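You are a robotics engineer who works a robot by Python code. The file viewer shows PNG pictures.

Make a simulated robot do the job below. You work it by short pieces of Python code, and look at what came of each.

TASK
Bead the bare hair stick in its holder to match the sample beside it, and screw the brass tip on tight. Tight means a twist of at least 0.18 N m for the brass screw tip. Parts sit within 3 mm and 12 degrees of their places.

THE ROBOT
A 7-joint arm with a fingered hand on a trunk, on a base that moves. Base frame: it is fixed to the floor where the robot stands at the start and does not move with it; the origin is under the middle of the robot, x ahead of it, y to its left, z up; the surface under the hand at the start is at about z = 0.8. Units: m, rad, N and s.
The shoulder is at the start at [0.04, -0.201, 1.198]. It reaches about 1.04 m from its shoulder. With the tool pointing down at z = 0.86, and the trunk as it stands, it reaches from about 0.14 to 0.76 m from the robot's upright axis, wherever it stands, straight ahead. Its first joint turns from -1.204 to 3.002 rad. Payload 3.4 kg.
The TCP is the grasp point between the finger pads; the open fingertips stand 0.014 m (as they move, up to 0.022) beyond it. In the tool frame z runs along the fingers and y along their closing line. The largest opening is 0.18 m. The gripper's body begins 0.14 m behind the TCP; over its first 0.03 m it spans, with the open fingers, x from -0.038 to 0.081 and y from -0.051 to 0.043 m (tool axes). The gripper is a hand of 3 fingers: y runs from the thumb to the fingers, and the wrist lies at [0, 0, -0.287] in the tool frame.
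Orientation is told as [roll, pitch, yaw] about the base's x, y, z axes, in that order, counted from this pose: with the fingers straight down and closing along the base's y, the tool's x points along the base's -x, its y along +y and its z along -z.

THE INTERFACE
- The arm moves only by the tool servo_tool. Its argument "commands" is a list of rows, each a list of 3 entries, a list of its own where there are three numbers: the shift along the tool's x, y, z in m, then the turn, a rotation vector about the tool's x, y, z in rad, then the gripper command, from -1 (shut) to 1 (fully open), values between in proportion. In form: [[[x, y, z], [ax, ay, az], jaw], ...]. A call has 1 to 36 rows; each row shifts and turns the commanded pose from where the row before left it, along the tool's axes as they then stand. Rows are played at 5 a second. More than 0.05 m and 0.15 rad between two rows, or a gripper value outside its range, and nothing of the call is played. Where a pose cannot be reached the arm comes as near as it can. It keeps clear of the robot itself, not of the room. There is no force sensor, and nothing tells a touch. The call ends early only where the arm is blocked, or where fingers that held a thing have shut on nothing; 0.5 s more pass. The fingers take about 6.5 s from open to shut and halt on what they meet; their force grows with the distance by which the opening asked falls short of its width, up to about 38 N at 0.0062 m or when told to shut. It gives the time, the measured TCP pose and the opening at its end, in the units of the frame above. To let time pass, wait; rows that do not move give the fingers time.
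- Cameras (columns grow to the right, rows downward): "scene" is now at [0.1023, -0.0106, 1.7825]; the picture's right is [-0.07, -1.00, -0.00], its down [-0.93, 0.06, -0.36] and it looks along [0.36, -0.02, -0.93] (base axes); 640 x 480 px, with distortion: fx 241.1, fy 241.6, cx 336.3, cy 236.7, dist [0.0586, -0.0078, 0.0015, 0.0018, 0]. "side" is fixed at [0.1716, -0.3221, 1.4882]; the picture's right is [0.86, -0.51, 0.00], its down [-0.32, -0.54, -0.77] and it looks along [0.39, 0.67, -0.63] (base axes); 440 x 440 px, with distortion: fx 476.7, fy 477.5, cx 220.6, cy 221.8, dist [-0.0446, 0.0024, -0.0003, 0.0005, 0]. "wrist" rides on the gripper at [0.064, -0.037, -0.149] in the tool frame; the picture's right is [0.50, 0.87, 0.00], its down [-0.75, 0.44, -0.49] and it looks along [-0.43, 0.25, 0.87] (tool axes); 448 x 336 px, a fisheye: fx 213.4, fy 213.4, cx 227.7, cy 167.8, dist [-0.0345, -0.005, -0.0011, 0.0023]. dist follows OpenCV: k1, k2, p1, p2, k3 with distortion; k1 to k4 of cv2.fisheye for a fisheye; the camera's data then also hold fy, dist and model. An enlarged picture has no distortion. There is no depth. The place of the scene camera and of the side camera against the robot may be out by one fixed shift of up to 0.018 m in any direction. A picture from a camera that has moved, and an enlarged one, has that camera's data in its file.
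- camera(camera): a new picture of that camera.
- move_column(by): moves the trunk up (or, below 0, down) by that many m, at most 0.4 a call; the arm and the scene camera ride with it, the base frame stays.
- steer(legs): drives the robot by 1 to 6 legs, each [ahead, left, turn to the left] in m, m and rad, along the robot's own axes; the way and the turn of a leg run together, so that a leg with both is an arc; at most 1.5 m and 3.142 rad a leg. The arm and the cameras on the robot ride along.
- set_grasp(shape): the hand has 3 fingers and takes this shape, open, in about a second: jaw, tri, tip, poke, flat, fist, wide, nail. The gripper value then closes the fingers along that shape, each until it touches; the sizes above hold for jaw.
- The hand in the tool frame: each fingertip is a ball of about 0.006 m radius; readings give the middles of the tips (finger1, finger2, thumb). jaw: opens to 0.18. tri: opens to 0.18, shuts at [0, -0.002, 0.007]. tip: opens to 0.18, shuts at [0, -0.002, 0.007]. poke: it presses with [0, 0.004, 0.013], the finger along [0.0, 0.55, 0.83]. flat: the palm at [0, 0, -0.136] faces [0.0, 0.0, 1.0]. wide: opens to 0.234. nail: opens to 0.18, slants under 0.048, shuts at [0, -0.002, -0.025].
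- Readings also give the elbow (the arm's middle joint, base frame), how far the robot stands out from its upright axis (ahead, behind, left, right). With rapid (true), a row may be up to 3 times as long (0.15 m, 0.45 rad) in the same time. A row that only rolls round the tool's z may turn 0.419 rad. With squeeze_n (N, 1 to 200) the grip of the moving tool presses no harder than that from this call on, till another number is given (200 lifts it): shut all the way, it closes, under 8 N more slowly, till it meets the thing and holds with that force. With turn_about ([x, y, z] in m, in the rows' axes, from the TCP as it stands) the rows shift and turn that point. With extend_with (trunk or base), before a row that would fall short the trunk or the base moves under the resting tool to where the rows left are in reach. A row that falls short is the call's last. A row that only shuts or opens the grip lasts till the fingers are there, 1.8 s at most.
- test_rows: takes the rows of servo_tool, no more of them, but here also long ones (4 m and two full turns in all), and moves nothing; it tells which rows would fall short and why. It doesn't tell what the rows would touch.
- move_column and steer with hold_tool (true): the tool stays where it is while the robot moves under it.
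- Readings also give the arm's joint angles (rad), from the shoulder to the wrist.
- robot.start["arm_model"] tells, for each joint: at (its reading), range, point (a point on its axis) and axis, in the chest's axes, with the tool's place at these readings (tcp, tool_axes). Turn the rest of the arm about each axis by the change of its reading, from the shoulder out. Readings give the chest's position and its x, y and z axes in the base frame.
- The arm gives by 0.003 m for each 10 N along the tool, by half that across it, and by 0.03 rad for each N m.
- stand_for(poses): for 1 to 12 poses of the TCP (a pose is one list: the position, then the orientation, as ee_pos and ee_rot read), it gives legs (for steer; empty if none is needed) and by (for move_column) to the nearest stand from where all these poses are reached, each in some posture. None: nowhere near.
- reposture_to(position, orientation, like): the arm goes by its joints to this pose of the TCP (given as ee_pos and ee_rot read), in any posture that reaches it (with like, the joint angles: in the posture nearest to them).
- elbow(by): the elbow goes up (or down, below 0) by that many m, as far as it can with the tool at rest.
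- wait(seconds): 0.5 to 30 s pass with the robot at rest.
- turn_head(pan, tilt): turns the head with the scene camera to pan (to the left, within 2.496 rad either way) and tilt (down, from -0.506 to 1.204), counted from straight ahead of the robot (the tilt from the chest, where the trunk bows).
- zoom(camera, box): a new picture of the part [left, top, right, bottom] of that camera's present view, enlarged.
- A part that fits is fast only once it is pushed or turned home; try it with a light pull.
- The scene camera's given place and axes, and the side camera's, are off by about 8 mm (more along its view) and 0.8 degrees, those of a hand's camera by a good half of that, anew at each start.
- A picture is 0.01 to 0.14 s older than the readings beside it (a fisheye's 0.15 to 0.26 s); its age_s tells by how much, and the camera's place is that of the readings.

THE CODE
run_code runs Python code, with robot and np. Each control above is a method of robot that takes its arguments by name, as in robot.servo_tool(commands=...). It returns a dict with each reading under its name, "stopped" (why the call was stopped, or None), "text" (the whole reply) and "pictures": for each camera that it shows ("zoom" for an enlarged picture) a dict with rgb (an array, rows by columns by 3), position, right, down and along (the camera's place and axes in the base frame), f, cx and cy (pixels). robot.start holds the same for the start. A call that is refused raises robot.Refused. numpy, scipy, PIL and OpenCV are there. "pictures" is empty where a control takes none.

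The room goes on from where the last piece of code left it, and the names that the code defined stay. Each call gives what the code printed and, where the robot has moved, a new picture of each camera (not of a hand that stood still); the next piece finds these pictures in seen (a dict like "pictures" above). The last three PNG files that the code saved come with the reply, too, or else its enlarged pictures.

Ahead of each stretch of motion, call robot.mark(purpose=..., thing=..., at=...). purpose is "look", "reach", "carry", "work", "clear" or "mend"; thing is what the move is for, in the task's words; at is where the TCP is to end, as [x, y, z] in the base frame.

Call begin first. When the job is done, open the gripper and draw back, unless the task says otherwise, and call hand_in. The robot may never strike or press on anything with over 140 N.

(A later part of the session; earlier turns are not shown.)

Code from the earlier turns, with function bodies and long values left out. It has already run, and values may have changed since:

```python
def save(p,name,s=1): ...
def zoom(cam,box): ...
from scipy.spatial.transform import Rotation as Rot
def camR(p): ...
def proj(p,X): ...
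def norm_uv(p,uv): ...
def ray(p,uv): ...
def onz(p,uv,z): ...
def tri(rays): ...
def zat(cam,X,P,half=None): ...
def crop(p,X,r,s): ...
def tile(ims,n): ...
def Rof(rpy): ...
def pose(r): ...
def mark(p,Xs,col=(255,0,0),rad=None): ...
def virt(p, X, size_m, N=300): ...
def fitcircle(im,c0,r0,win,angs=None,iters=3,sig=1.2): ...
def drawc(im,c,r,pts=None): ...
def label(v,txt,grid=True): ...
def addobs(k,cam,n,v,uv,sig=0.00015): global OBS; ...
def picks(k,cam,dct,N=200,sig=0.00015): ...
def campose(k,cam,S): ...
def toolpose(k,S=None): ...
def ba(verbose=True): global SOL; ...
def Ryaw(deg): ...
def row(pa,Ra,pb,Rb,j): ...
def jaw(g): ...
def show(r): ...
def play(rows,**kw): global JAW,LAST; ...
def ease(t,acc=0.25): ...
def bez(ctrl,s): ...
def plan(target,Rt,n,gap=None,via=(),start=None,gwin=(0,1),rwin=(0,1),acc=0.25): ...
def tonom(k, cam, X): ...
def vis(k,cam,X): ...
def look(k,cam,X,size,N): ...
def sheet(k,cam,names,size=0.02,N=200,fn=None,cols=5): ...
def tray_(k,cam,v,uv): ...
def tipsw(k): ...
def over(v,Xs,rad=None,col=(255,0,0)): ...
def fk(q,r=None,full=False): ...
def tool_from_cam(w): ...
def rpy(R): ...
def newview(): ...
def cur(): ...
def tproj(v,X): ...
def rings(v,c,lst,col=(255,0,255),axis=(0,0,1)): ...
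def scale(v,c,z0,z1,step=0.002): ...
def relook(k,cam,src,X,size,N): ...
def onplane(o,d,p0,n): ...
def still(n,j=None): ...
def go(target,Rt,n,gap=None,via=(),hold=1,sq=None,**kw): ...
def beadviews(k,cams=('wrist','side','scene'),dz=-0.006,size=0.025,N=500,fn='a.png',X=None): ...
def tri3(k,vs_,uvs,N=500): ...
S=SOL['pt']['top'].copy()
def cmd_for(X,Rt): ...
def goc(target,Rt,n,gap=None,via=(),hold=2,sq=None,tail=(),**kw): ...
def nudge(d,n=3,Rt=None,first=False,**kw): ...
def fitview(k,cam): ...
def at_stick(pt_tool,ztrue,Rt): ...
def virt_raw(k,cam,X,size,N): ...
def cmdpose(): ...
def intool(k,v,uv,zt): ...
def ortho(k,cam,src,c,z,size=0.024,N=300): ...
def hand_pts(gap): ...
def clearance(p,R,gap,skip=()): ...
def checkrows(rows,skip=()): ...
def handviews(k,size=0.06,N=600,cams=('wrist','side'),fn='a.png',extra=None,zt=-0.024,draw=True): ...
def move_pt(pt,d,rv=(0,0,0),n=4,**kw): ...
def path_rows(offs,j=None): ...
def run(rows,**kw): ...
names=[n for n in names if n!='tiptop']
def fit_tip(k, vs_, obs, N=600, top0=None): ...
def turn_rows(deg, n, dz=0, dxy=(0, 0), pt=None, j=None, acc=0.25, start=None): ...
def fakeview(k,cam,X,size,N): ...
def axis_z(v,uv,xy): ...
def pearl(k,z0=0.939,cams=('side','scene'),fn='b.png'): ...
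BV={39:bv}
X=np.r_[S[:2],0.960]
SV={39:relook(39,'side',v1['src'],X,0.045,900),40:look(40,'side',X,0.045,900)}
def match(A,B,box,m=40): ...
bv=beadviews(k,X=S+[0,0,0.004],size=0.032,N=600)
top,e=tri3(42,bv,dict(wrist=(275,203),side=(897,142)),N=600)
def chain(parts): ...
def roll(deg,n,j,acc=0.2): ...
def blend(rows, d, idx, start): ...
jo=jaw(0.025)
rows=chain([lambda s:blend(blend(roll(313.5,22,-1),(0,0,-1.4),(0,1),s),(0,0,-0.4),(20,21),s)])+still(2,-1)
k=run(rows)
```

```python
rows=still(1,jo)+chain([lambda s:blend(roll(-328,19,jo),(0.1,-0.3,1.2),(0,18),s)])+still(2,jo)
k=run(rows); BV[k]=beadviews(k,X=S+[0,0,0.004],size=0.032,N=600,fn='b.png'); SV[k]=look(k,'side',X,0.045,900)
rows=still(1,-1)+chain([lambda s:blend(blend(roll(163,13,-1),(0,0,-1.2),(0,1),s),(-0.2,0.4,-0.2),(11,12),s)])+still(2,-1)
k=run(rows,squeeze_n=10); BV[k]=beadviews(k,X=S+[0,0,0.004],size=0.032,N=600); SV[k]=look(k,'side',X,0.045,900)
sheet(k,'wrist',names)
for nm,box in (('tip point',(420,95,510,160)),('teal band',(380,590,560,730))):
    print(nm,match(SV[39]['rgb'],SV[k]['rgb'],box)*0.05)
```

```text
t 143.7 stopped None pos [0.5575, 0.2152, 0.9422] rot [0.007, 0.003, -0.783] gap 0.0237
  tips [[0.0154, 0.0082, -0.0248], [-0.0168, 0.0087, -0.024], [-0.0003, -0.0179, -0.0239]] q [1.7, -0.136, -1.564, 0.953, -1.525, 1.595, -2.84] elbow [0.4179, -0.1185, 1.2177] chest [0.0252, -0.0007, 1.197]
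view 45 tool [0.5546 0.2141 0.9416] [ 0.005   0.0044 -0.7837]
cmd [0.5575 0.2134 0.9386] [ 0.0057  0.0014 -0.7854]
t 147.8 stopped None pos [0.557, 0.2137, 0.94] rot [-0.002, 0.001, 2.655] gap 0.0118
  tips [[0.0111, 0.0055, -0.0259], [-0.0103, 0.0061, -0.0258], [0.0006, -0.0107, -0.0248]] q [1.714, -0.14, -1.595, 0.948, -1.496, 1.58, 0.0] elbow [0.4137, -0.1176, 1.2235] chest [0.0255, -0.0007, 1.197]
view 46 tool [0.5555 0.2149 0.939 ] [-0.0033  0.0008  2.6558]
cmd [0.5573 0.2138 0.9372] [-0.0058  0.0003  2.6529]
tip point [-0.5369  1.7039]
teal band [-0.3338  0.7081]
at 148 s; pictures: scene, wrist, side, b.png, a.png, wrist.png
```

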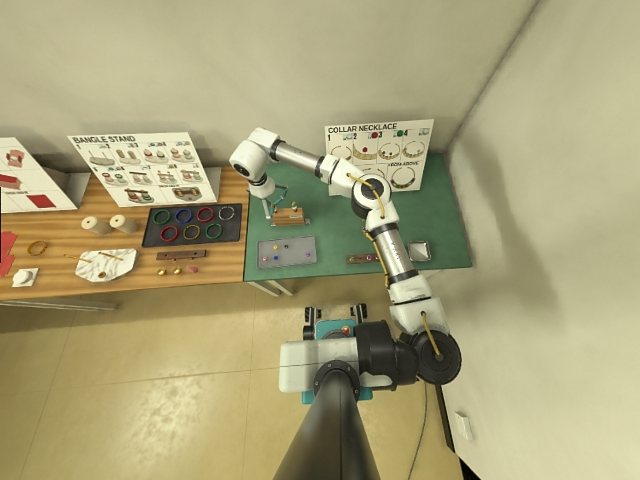

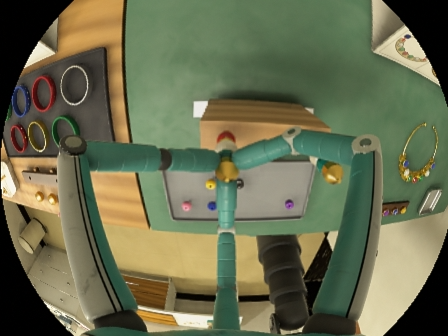

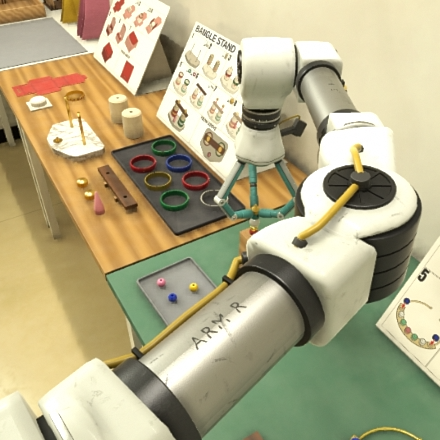

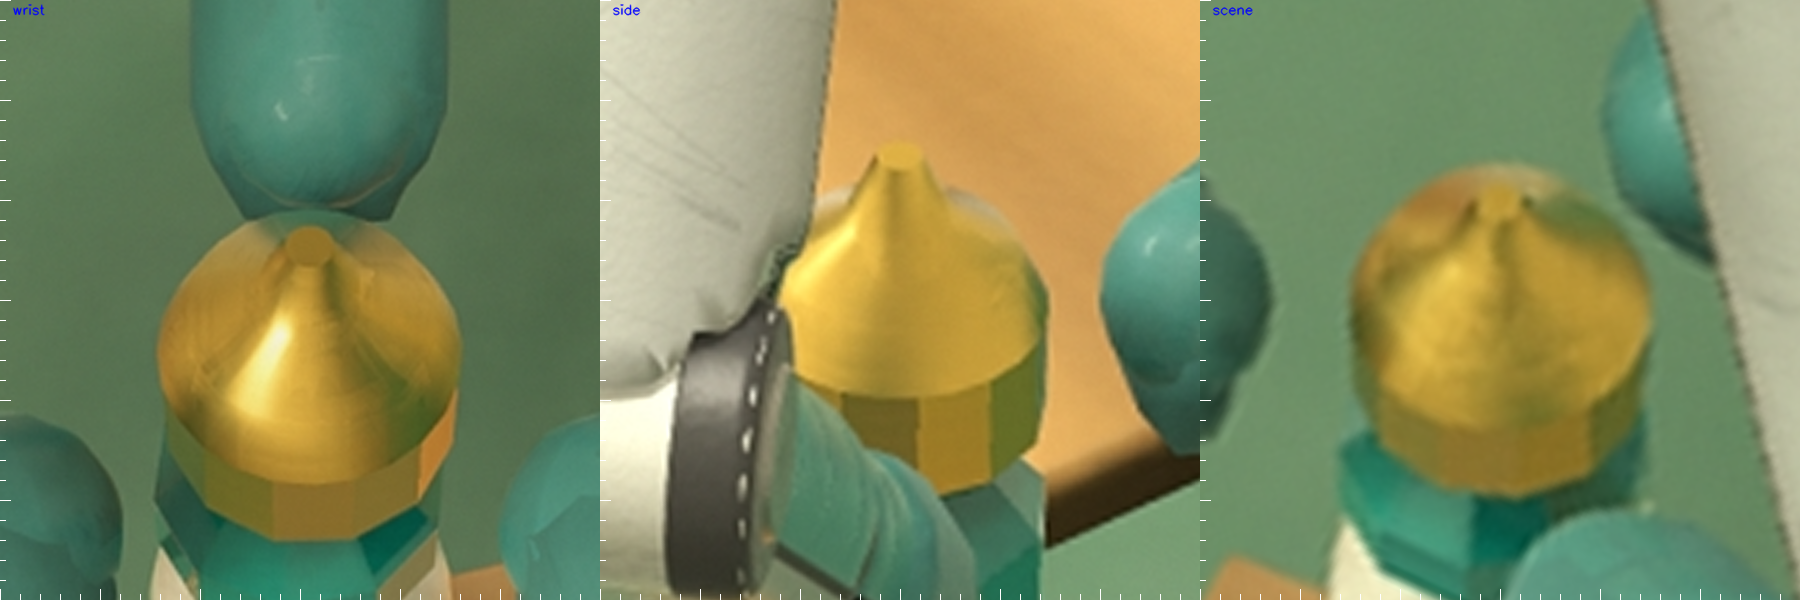

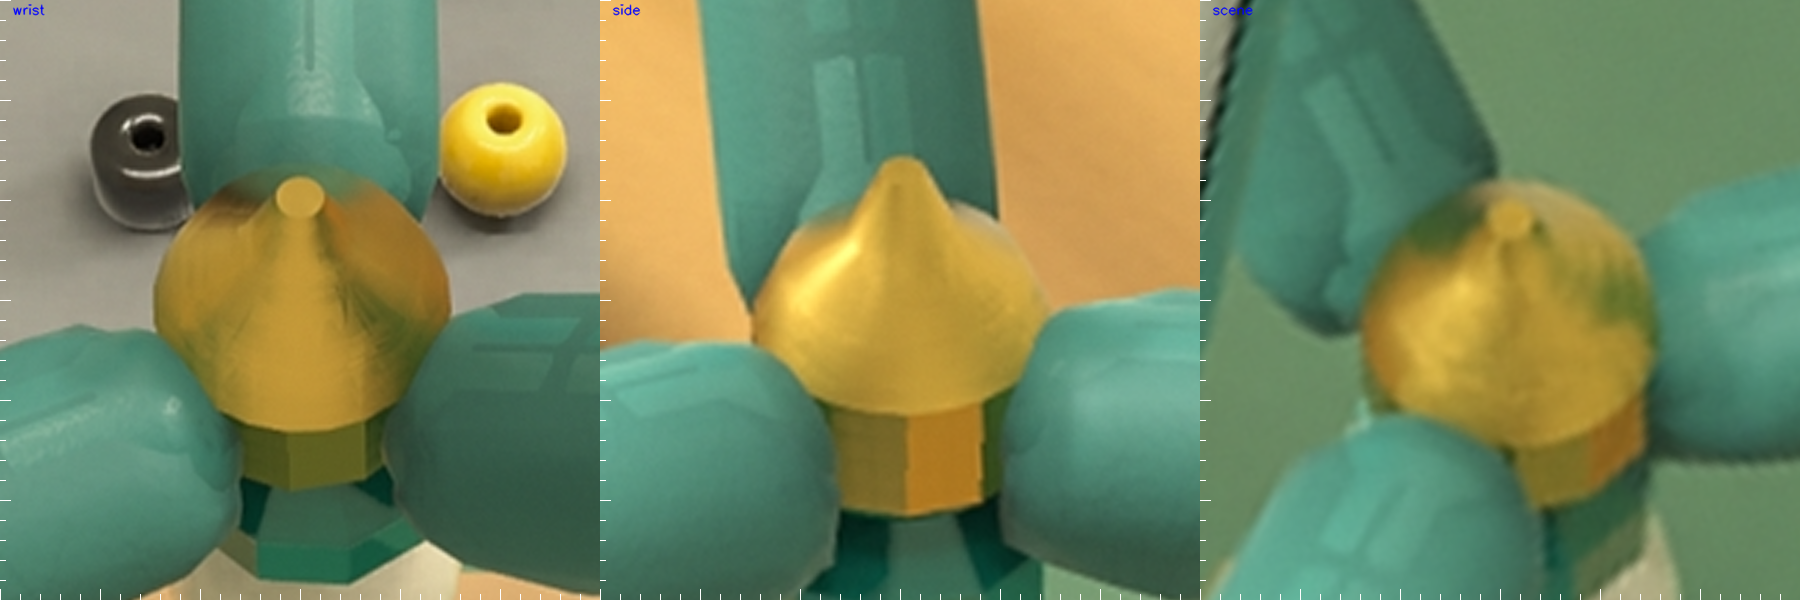

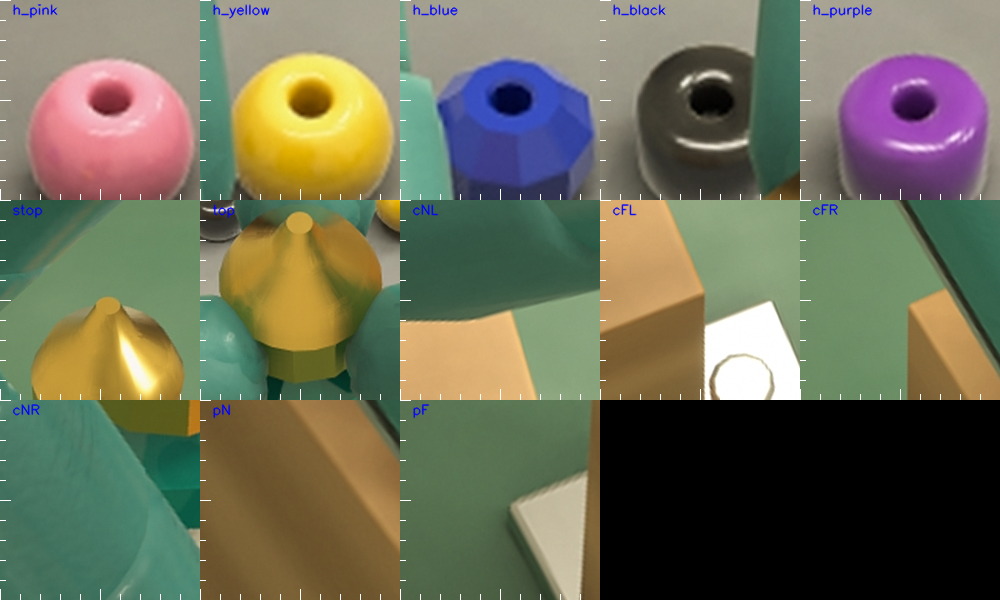

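```python
picks(46,'wrist',dict(h_pink=(110,98),h_yellow=(311,98),h_blue=(510,99),h_black=(711,100),h_purple=(912,103),stop=(108,305),cFL=(704,292),cFR=(909,308),pF=(508,506)))
fitview(46,'wrist'); p,R=toolpose(46); print(p,rpy(R),'true-cmd',(p-cmdpose()[0])*1000, Rot.from_matrix(R@cmdpose()[1].T).as_rotvec())
top,ax=fit_tip(46,BV[46],dict(wrist=[('t',0,(300,198)),('u',0,(290,432)),('u',30,(365,421)),('l',0,(291,490)),('l',30,(365,478))],
 side=[('t',0,(901,168)),('u',240,(905,415)),('u',270,(981,402)),('l',240,(906,517)),('l',270,(982,502))],
 scene=[('t',0,(1510,218))]))
print(R.T@(top-p)*1000)
rows=still(1,-1)+roll(25,6,-1)+still(2,-1)
k=run(rows,squeeze_n=20); BV[k]=beadviews(k,X=S+[0,0,0.004],size=0.032,N=600); SV[k]=look(k,'side',X,0.045,900)
sheet(k,'wrist',names)
save(np.hstack([SV[46]['rgb'][:,200:700],SV[k]['rgb'][:,200:700]]),'b.png')
```

```text
fit 46 wrist [ 0.4717 -0.821   0.4648 -0.8421  0.2227  1.2168] res [0.4 0.9 0.3 0.3 0.3 0.7 1.8 1.1 1. ]
[0.5559 0.2141 0.9395] [-0.0024  0.001   2.657 ] true-cmd [-1.3507  0.3569  2.2455] [-0.0033  0.001   0.0041]
top-S [-0.3786 -0.6926 13.4841] tilt deg [ 0.3685 -0.002  -3.1338] dims [ 7.859  10.6267 17.4926] mouth-S [-0.3779 -0.5703 -5.5155] rms 0.572019610999049
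[  0.6689   0.2833 -39.7273]
t 149.8 stopped None pos [0.5575, 0.2134, 0.9395] rot [-0.004, 0.001, 2.219] gap 0.0113
  tips [[0.0099, 0.0054, -0.0266], [-0.0099, 0.0052, -0.0253], [-0.0006, -0.0105, -0.027]] q [1.717, -0.14, -1.604, 0.949, -1.491, 1.576, 0.438] elbow [0.4156, -0.118, 1.2249] chest [0.0256, -0.0006, 1.197]
view 47 tool [0.5554 0.2144 0.9377] [-0.0033  0.0023  2.2201]
cmd [0.5573 0.2138 0.9372] [-0.0054 -0.0022  2.2166]
at 150 s; pictures: scene, wrist, side, a.png, wrist.png, b.png
```

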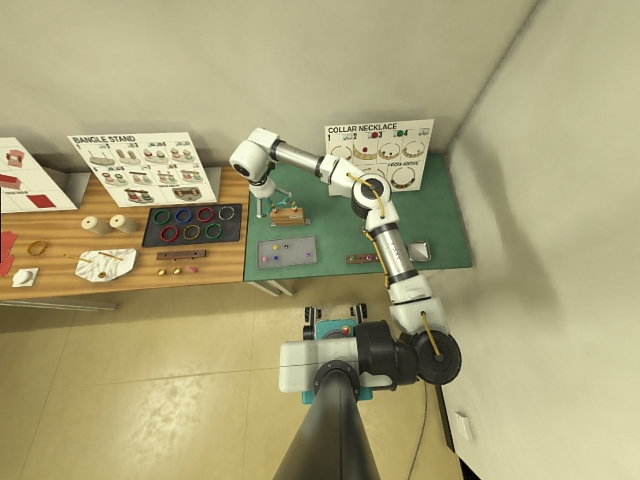

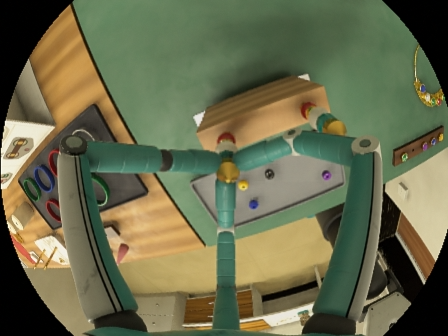

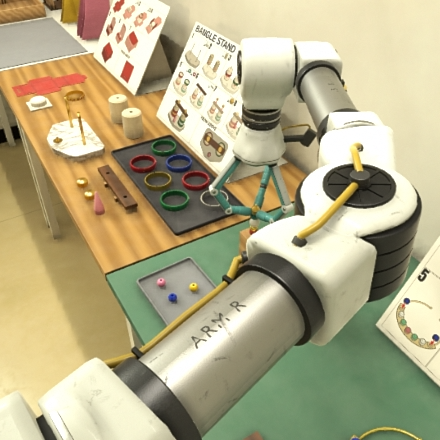

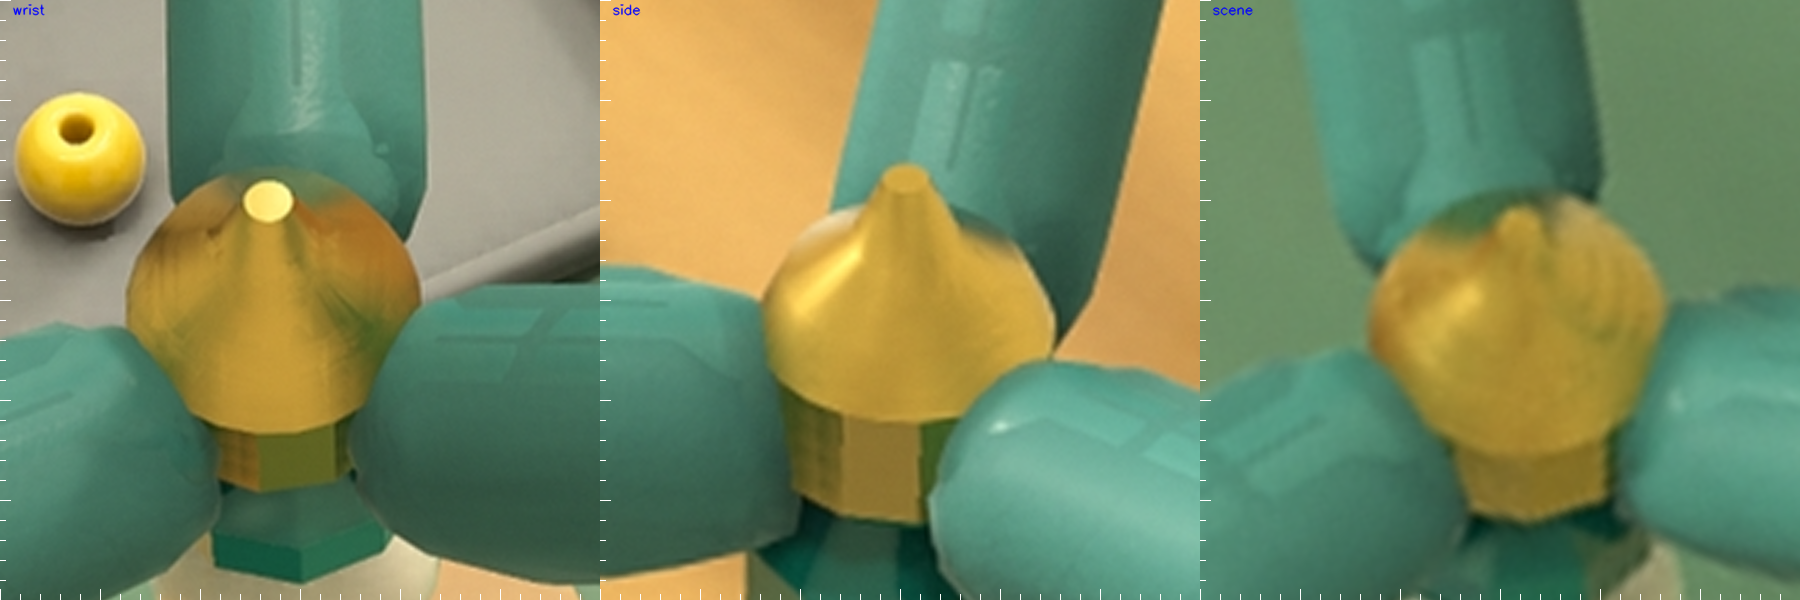

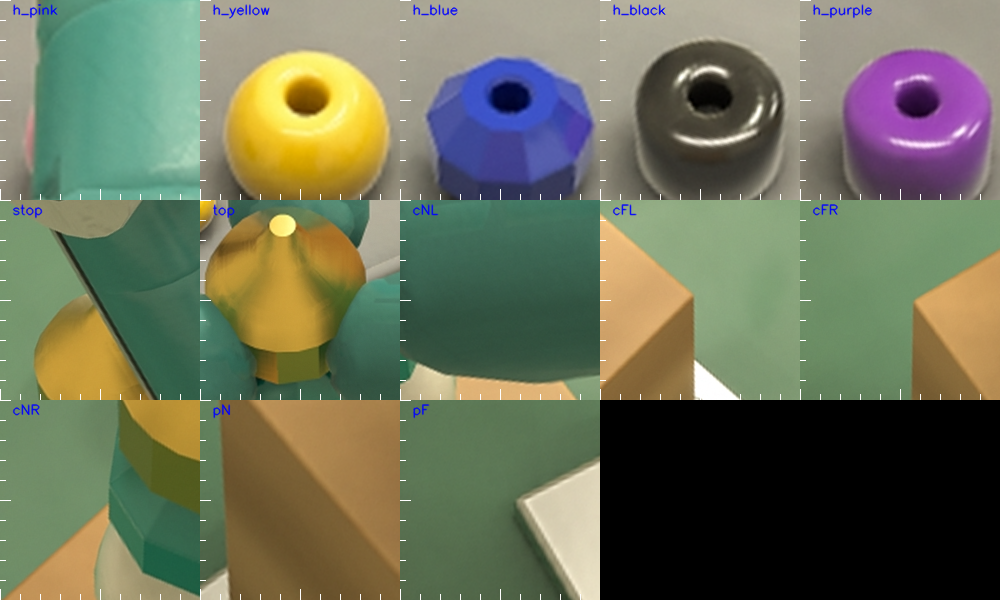

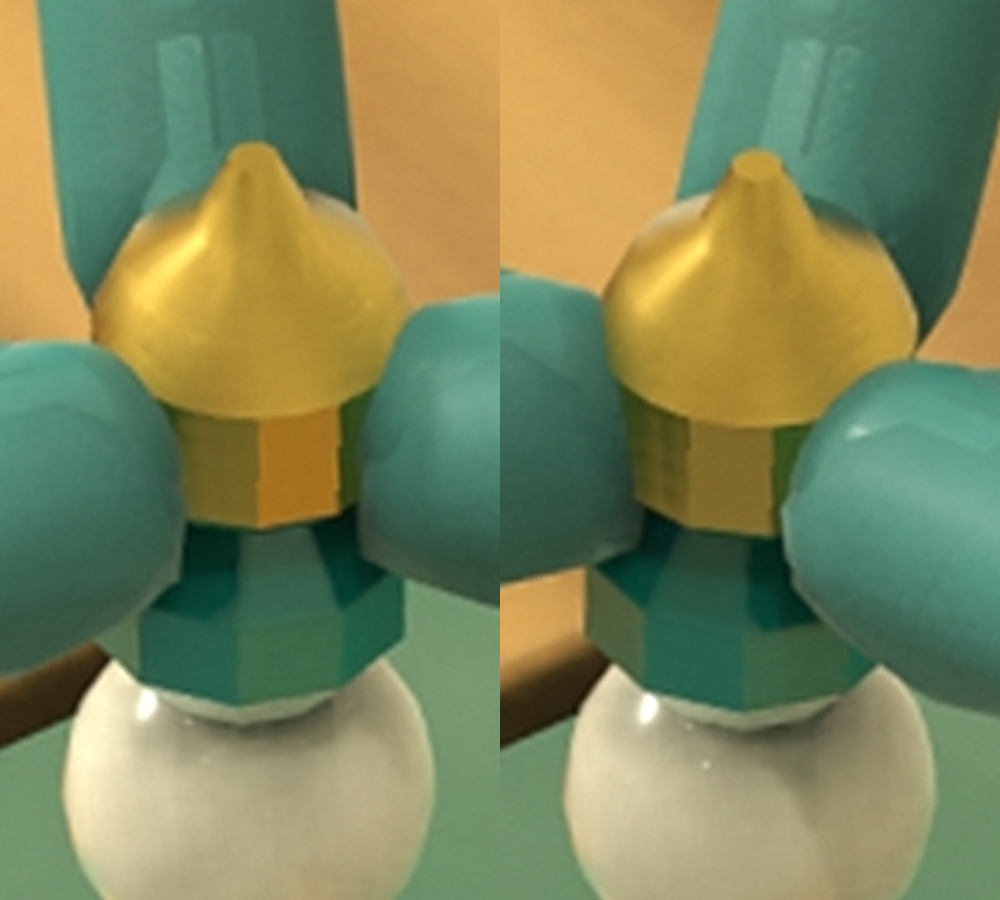

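```python
def toolcrop(k,size=0.032,N=600):
    # wrist crop fixed to the hand
    z=zoom('wrist',[227-37,170-37,227+37,170+37]); return z
TC={47:toolcrop(47)}
def edges_side(k):
    v=BV[k]['side']; return v
k=run(roll(20,5,-1)+still(2,-1)); BV[k]=beadviews(k,X=S+[0,0,0.004],size=0.032,N=600); SV[k]=look(k,'side',X,0.045,900); TC[k]=toolcrop(k)
save(np.hstack([TC[k-1]['rgb'],TC[k]['rgb']]),'b.png',1.6)
```

```text
t 151.2 stopped None pos [0.5571, 0.2136, 0.9397] rot [-0.001, 0.0, 1.868] gap 0.0114
  tips [[0.0099, 0.0054, -0.0266], [-0.0103, 0.006, -0.0268], [-0.0006, -0.0105, -0.027]] q [1.719, -0.14, -1.607, 0.948, -1.482, 1.574, 0.789] elbow [0.419, -0.1155, 1.2256] chest [0.0256, -0.0009, 1.1971]
view 48 tool [0.5556 0.2148 0.9393] [-0.0038 -0.0008  1.8685]
cmd [0.5573 0.2138 0.9372] [-0.0043 -0.0039  1.8675]
at 151 s; pictures: scene, wrist, side, a.png, b.png
```

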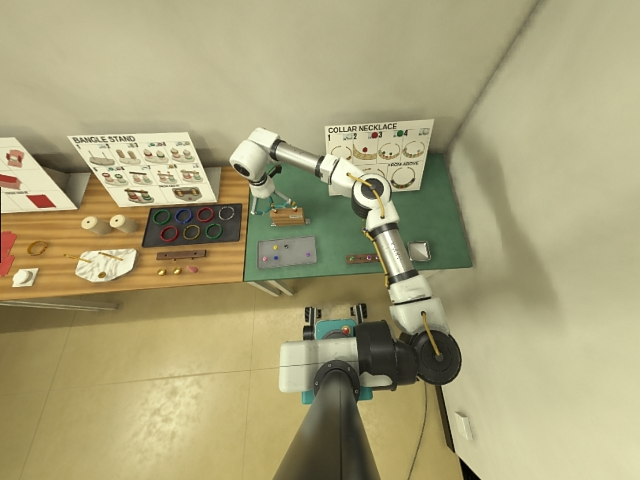

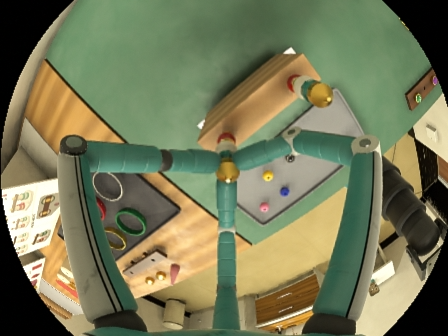

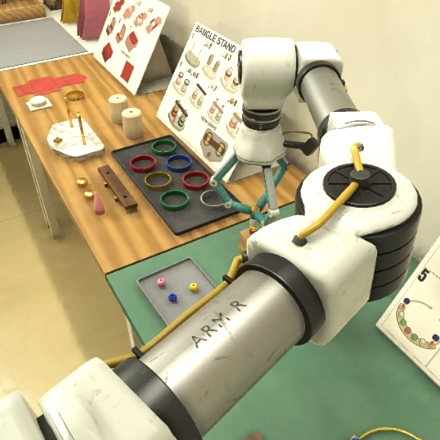

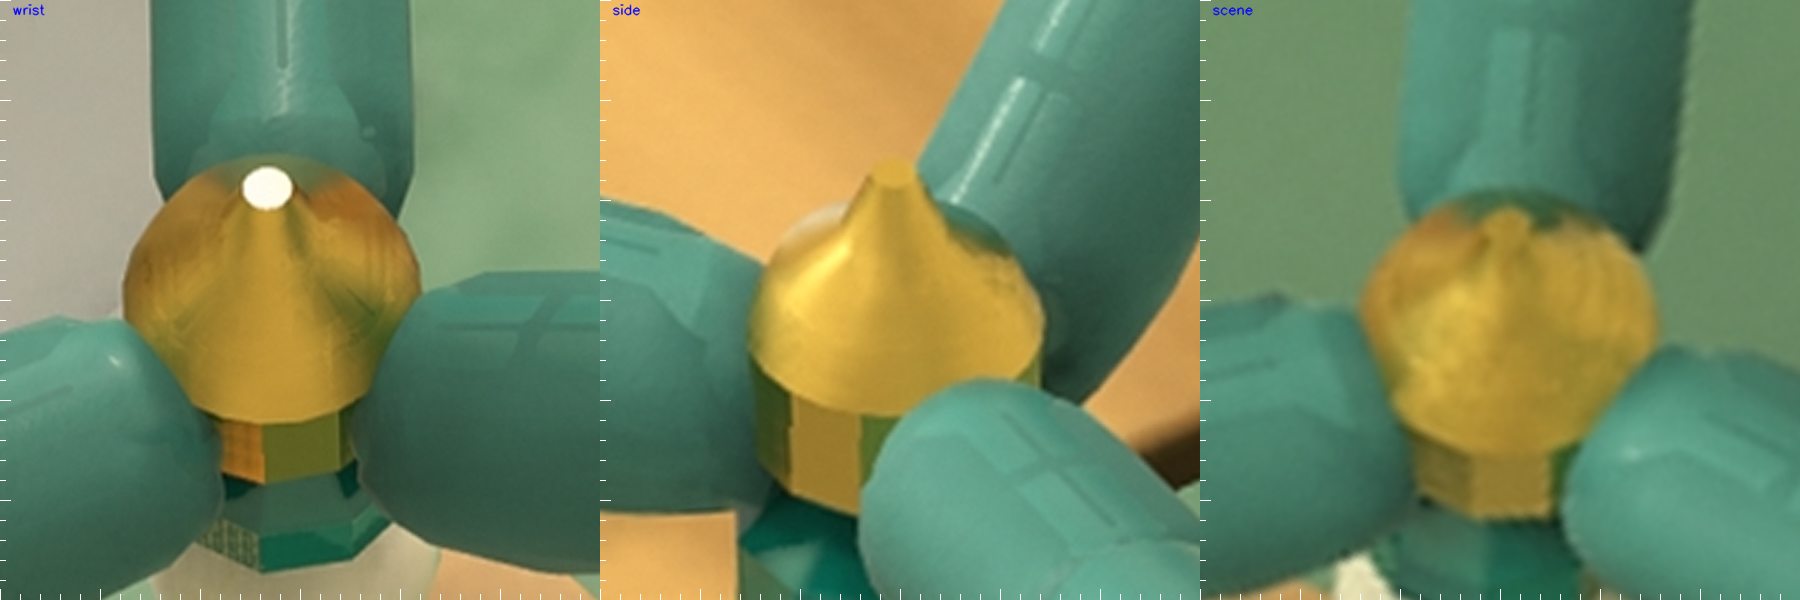

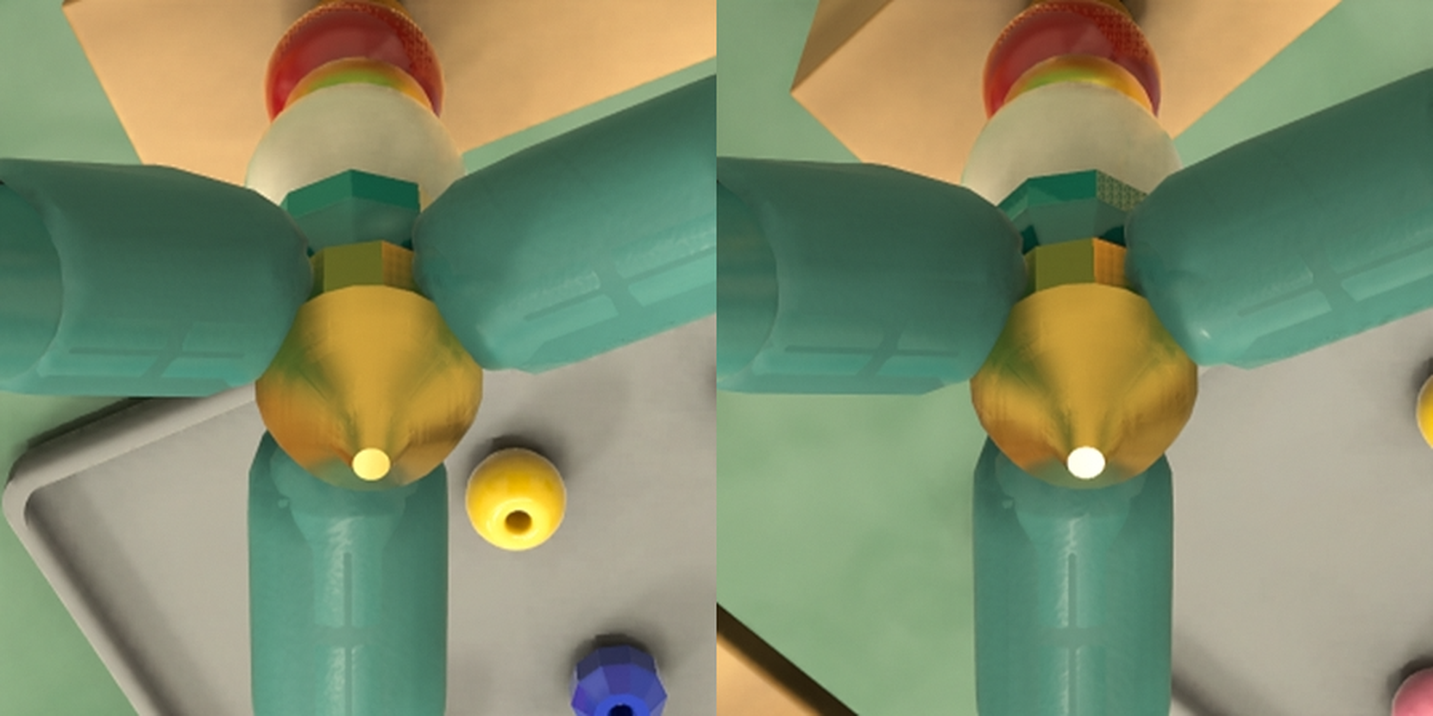

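```python
k=run(roll(25,6,-1)+still(2,-1)); BV[k]=beadviews(k,X=S+[0,0,0.004],size=0.032,N=600); SV[k]=look(k,'side',X,0.045,900); TC[k]=toolcrop(k)
save(np.hstack([TC[k-1]['rgb'],TC[k]['rgb']]),'b.png',1.6)
```

```text
t 152.9 stopped None pos [0.5574, 0.2136, 0.9398] rot [0.0, -0.007, 1.432] gap 0.0114
  tips [[0.0099, 0.0054, -0.0266], [-0.0103, 0.006, -0.0268], [-0.0006, -0.0105, -0.027]] q [1.723, -0.138, -1.613, 0.951, -1.475, 1.569, 1.223] elbow [0.4155, -0.1172, 1.2253] chest [0.0257, -0.0011, 1.1971]
view 49 tool [0.5568 0.2139 0.9398] [-0.0021 -0.0039  1.4328]
cmd [0.5573 0.2138 0.9372] [-0.0023 -0.0054  1.4312]
at 153 s; pictures: scene, wrist, side, a.png, b.png
```

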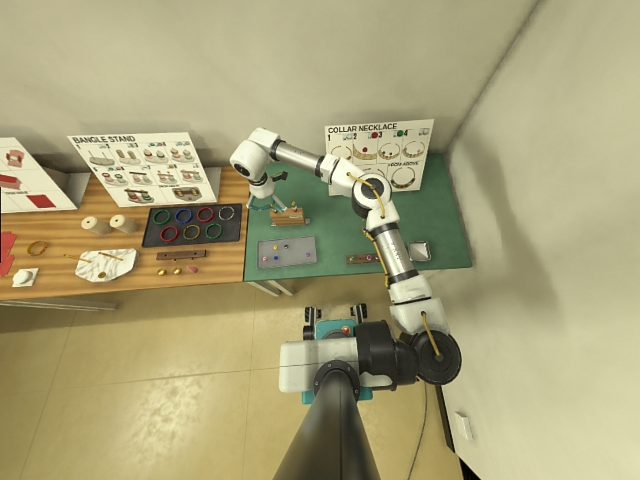

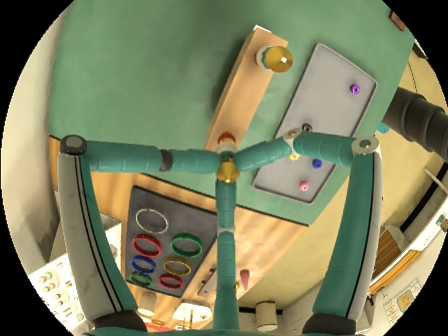

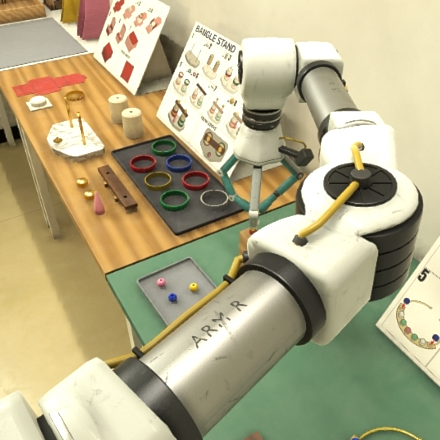

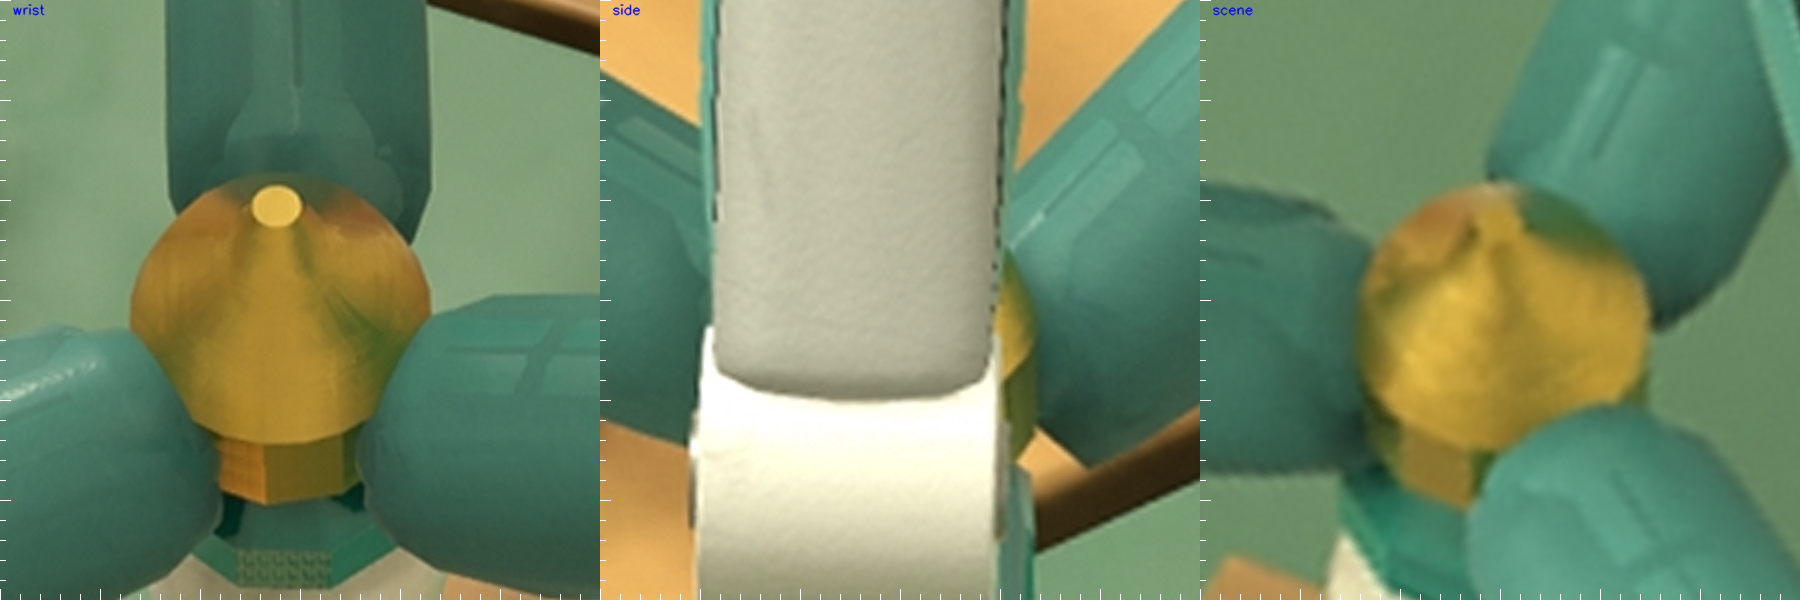

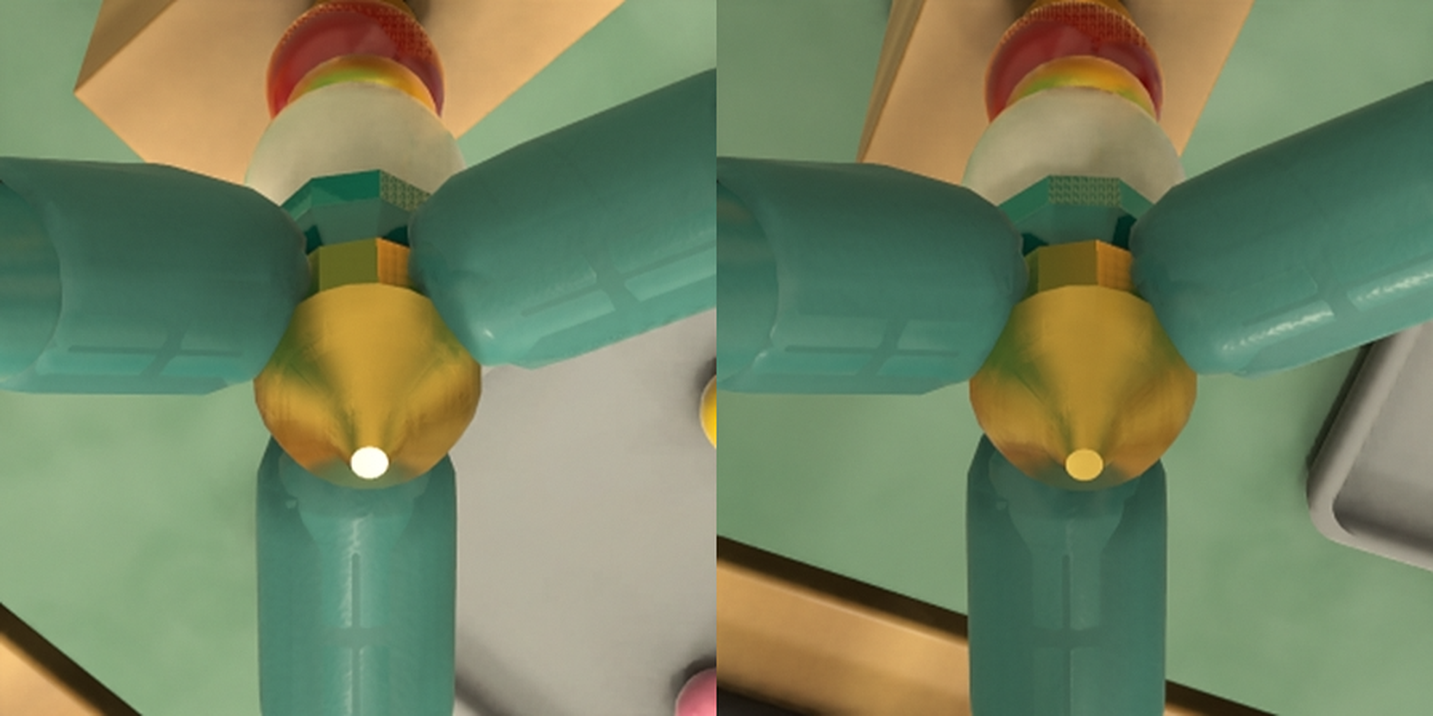

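```python
k=run(chain([lambda s:blend(roll(50,8,-1),(0,-0.2,-0.1),(0,7),s)])+still(2,-1)); BV[k]=beadviews(k,X=S+[0,0,0.004],size=0.032,N=600); SV[k]=look(k,'side',X,0.045,900); TC[k]=toolcrop(k)
save(np.hstack([TC[k-1]['rgb'],TC[k]['rgb']]),'b.png',1.6)
save(np.hstack([SV[i]['rgb'][:,200:700] for i in (40,46,k)]),'c.png')
for nm,box in (('tip point',(420,130,500,190)),('teal band',(380,600,560,740))):
    print(nm,match(SV[46]['rgb'],SV[k]['rgb'],box)*0.05)
```

```text
t 155.0 stopped None pos [0.5574, 0.2135, 0.9397] rot [0.007, -0.006, 0.565] gap 0.011
  tips [[0.0099, 0.0054, -0.0266], [-0.0103, 0.006, -0.0268], [0.0001, -0.0102, -0.0262]] q [1.73, -0.136, -1.628, 0.949, -1.457, 1.559, 2.089] elbow [0.4161, -0.116, 1.2268] chest [0.0254, -0.0012, 1.1971]
view 50 tool [0.5563 0.2148 0.9393] [ 0.0055 -0.002   0.5644]
cmd [0.5573 0.2136 0.9371] [ 0.0027 -0.0052  0.5585]
tip point [-0.987  -0.6477]
teal band [-0.7772 -0.7378]
at 155 s; pictures: scene, wrist, side, a.png, b.png, c.png
```

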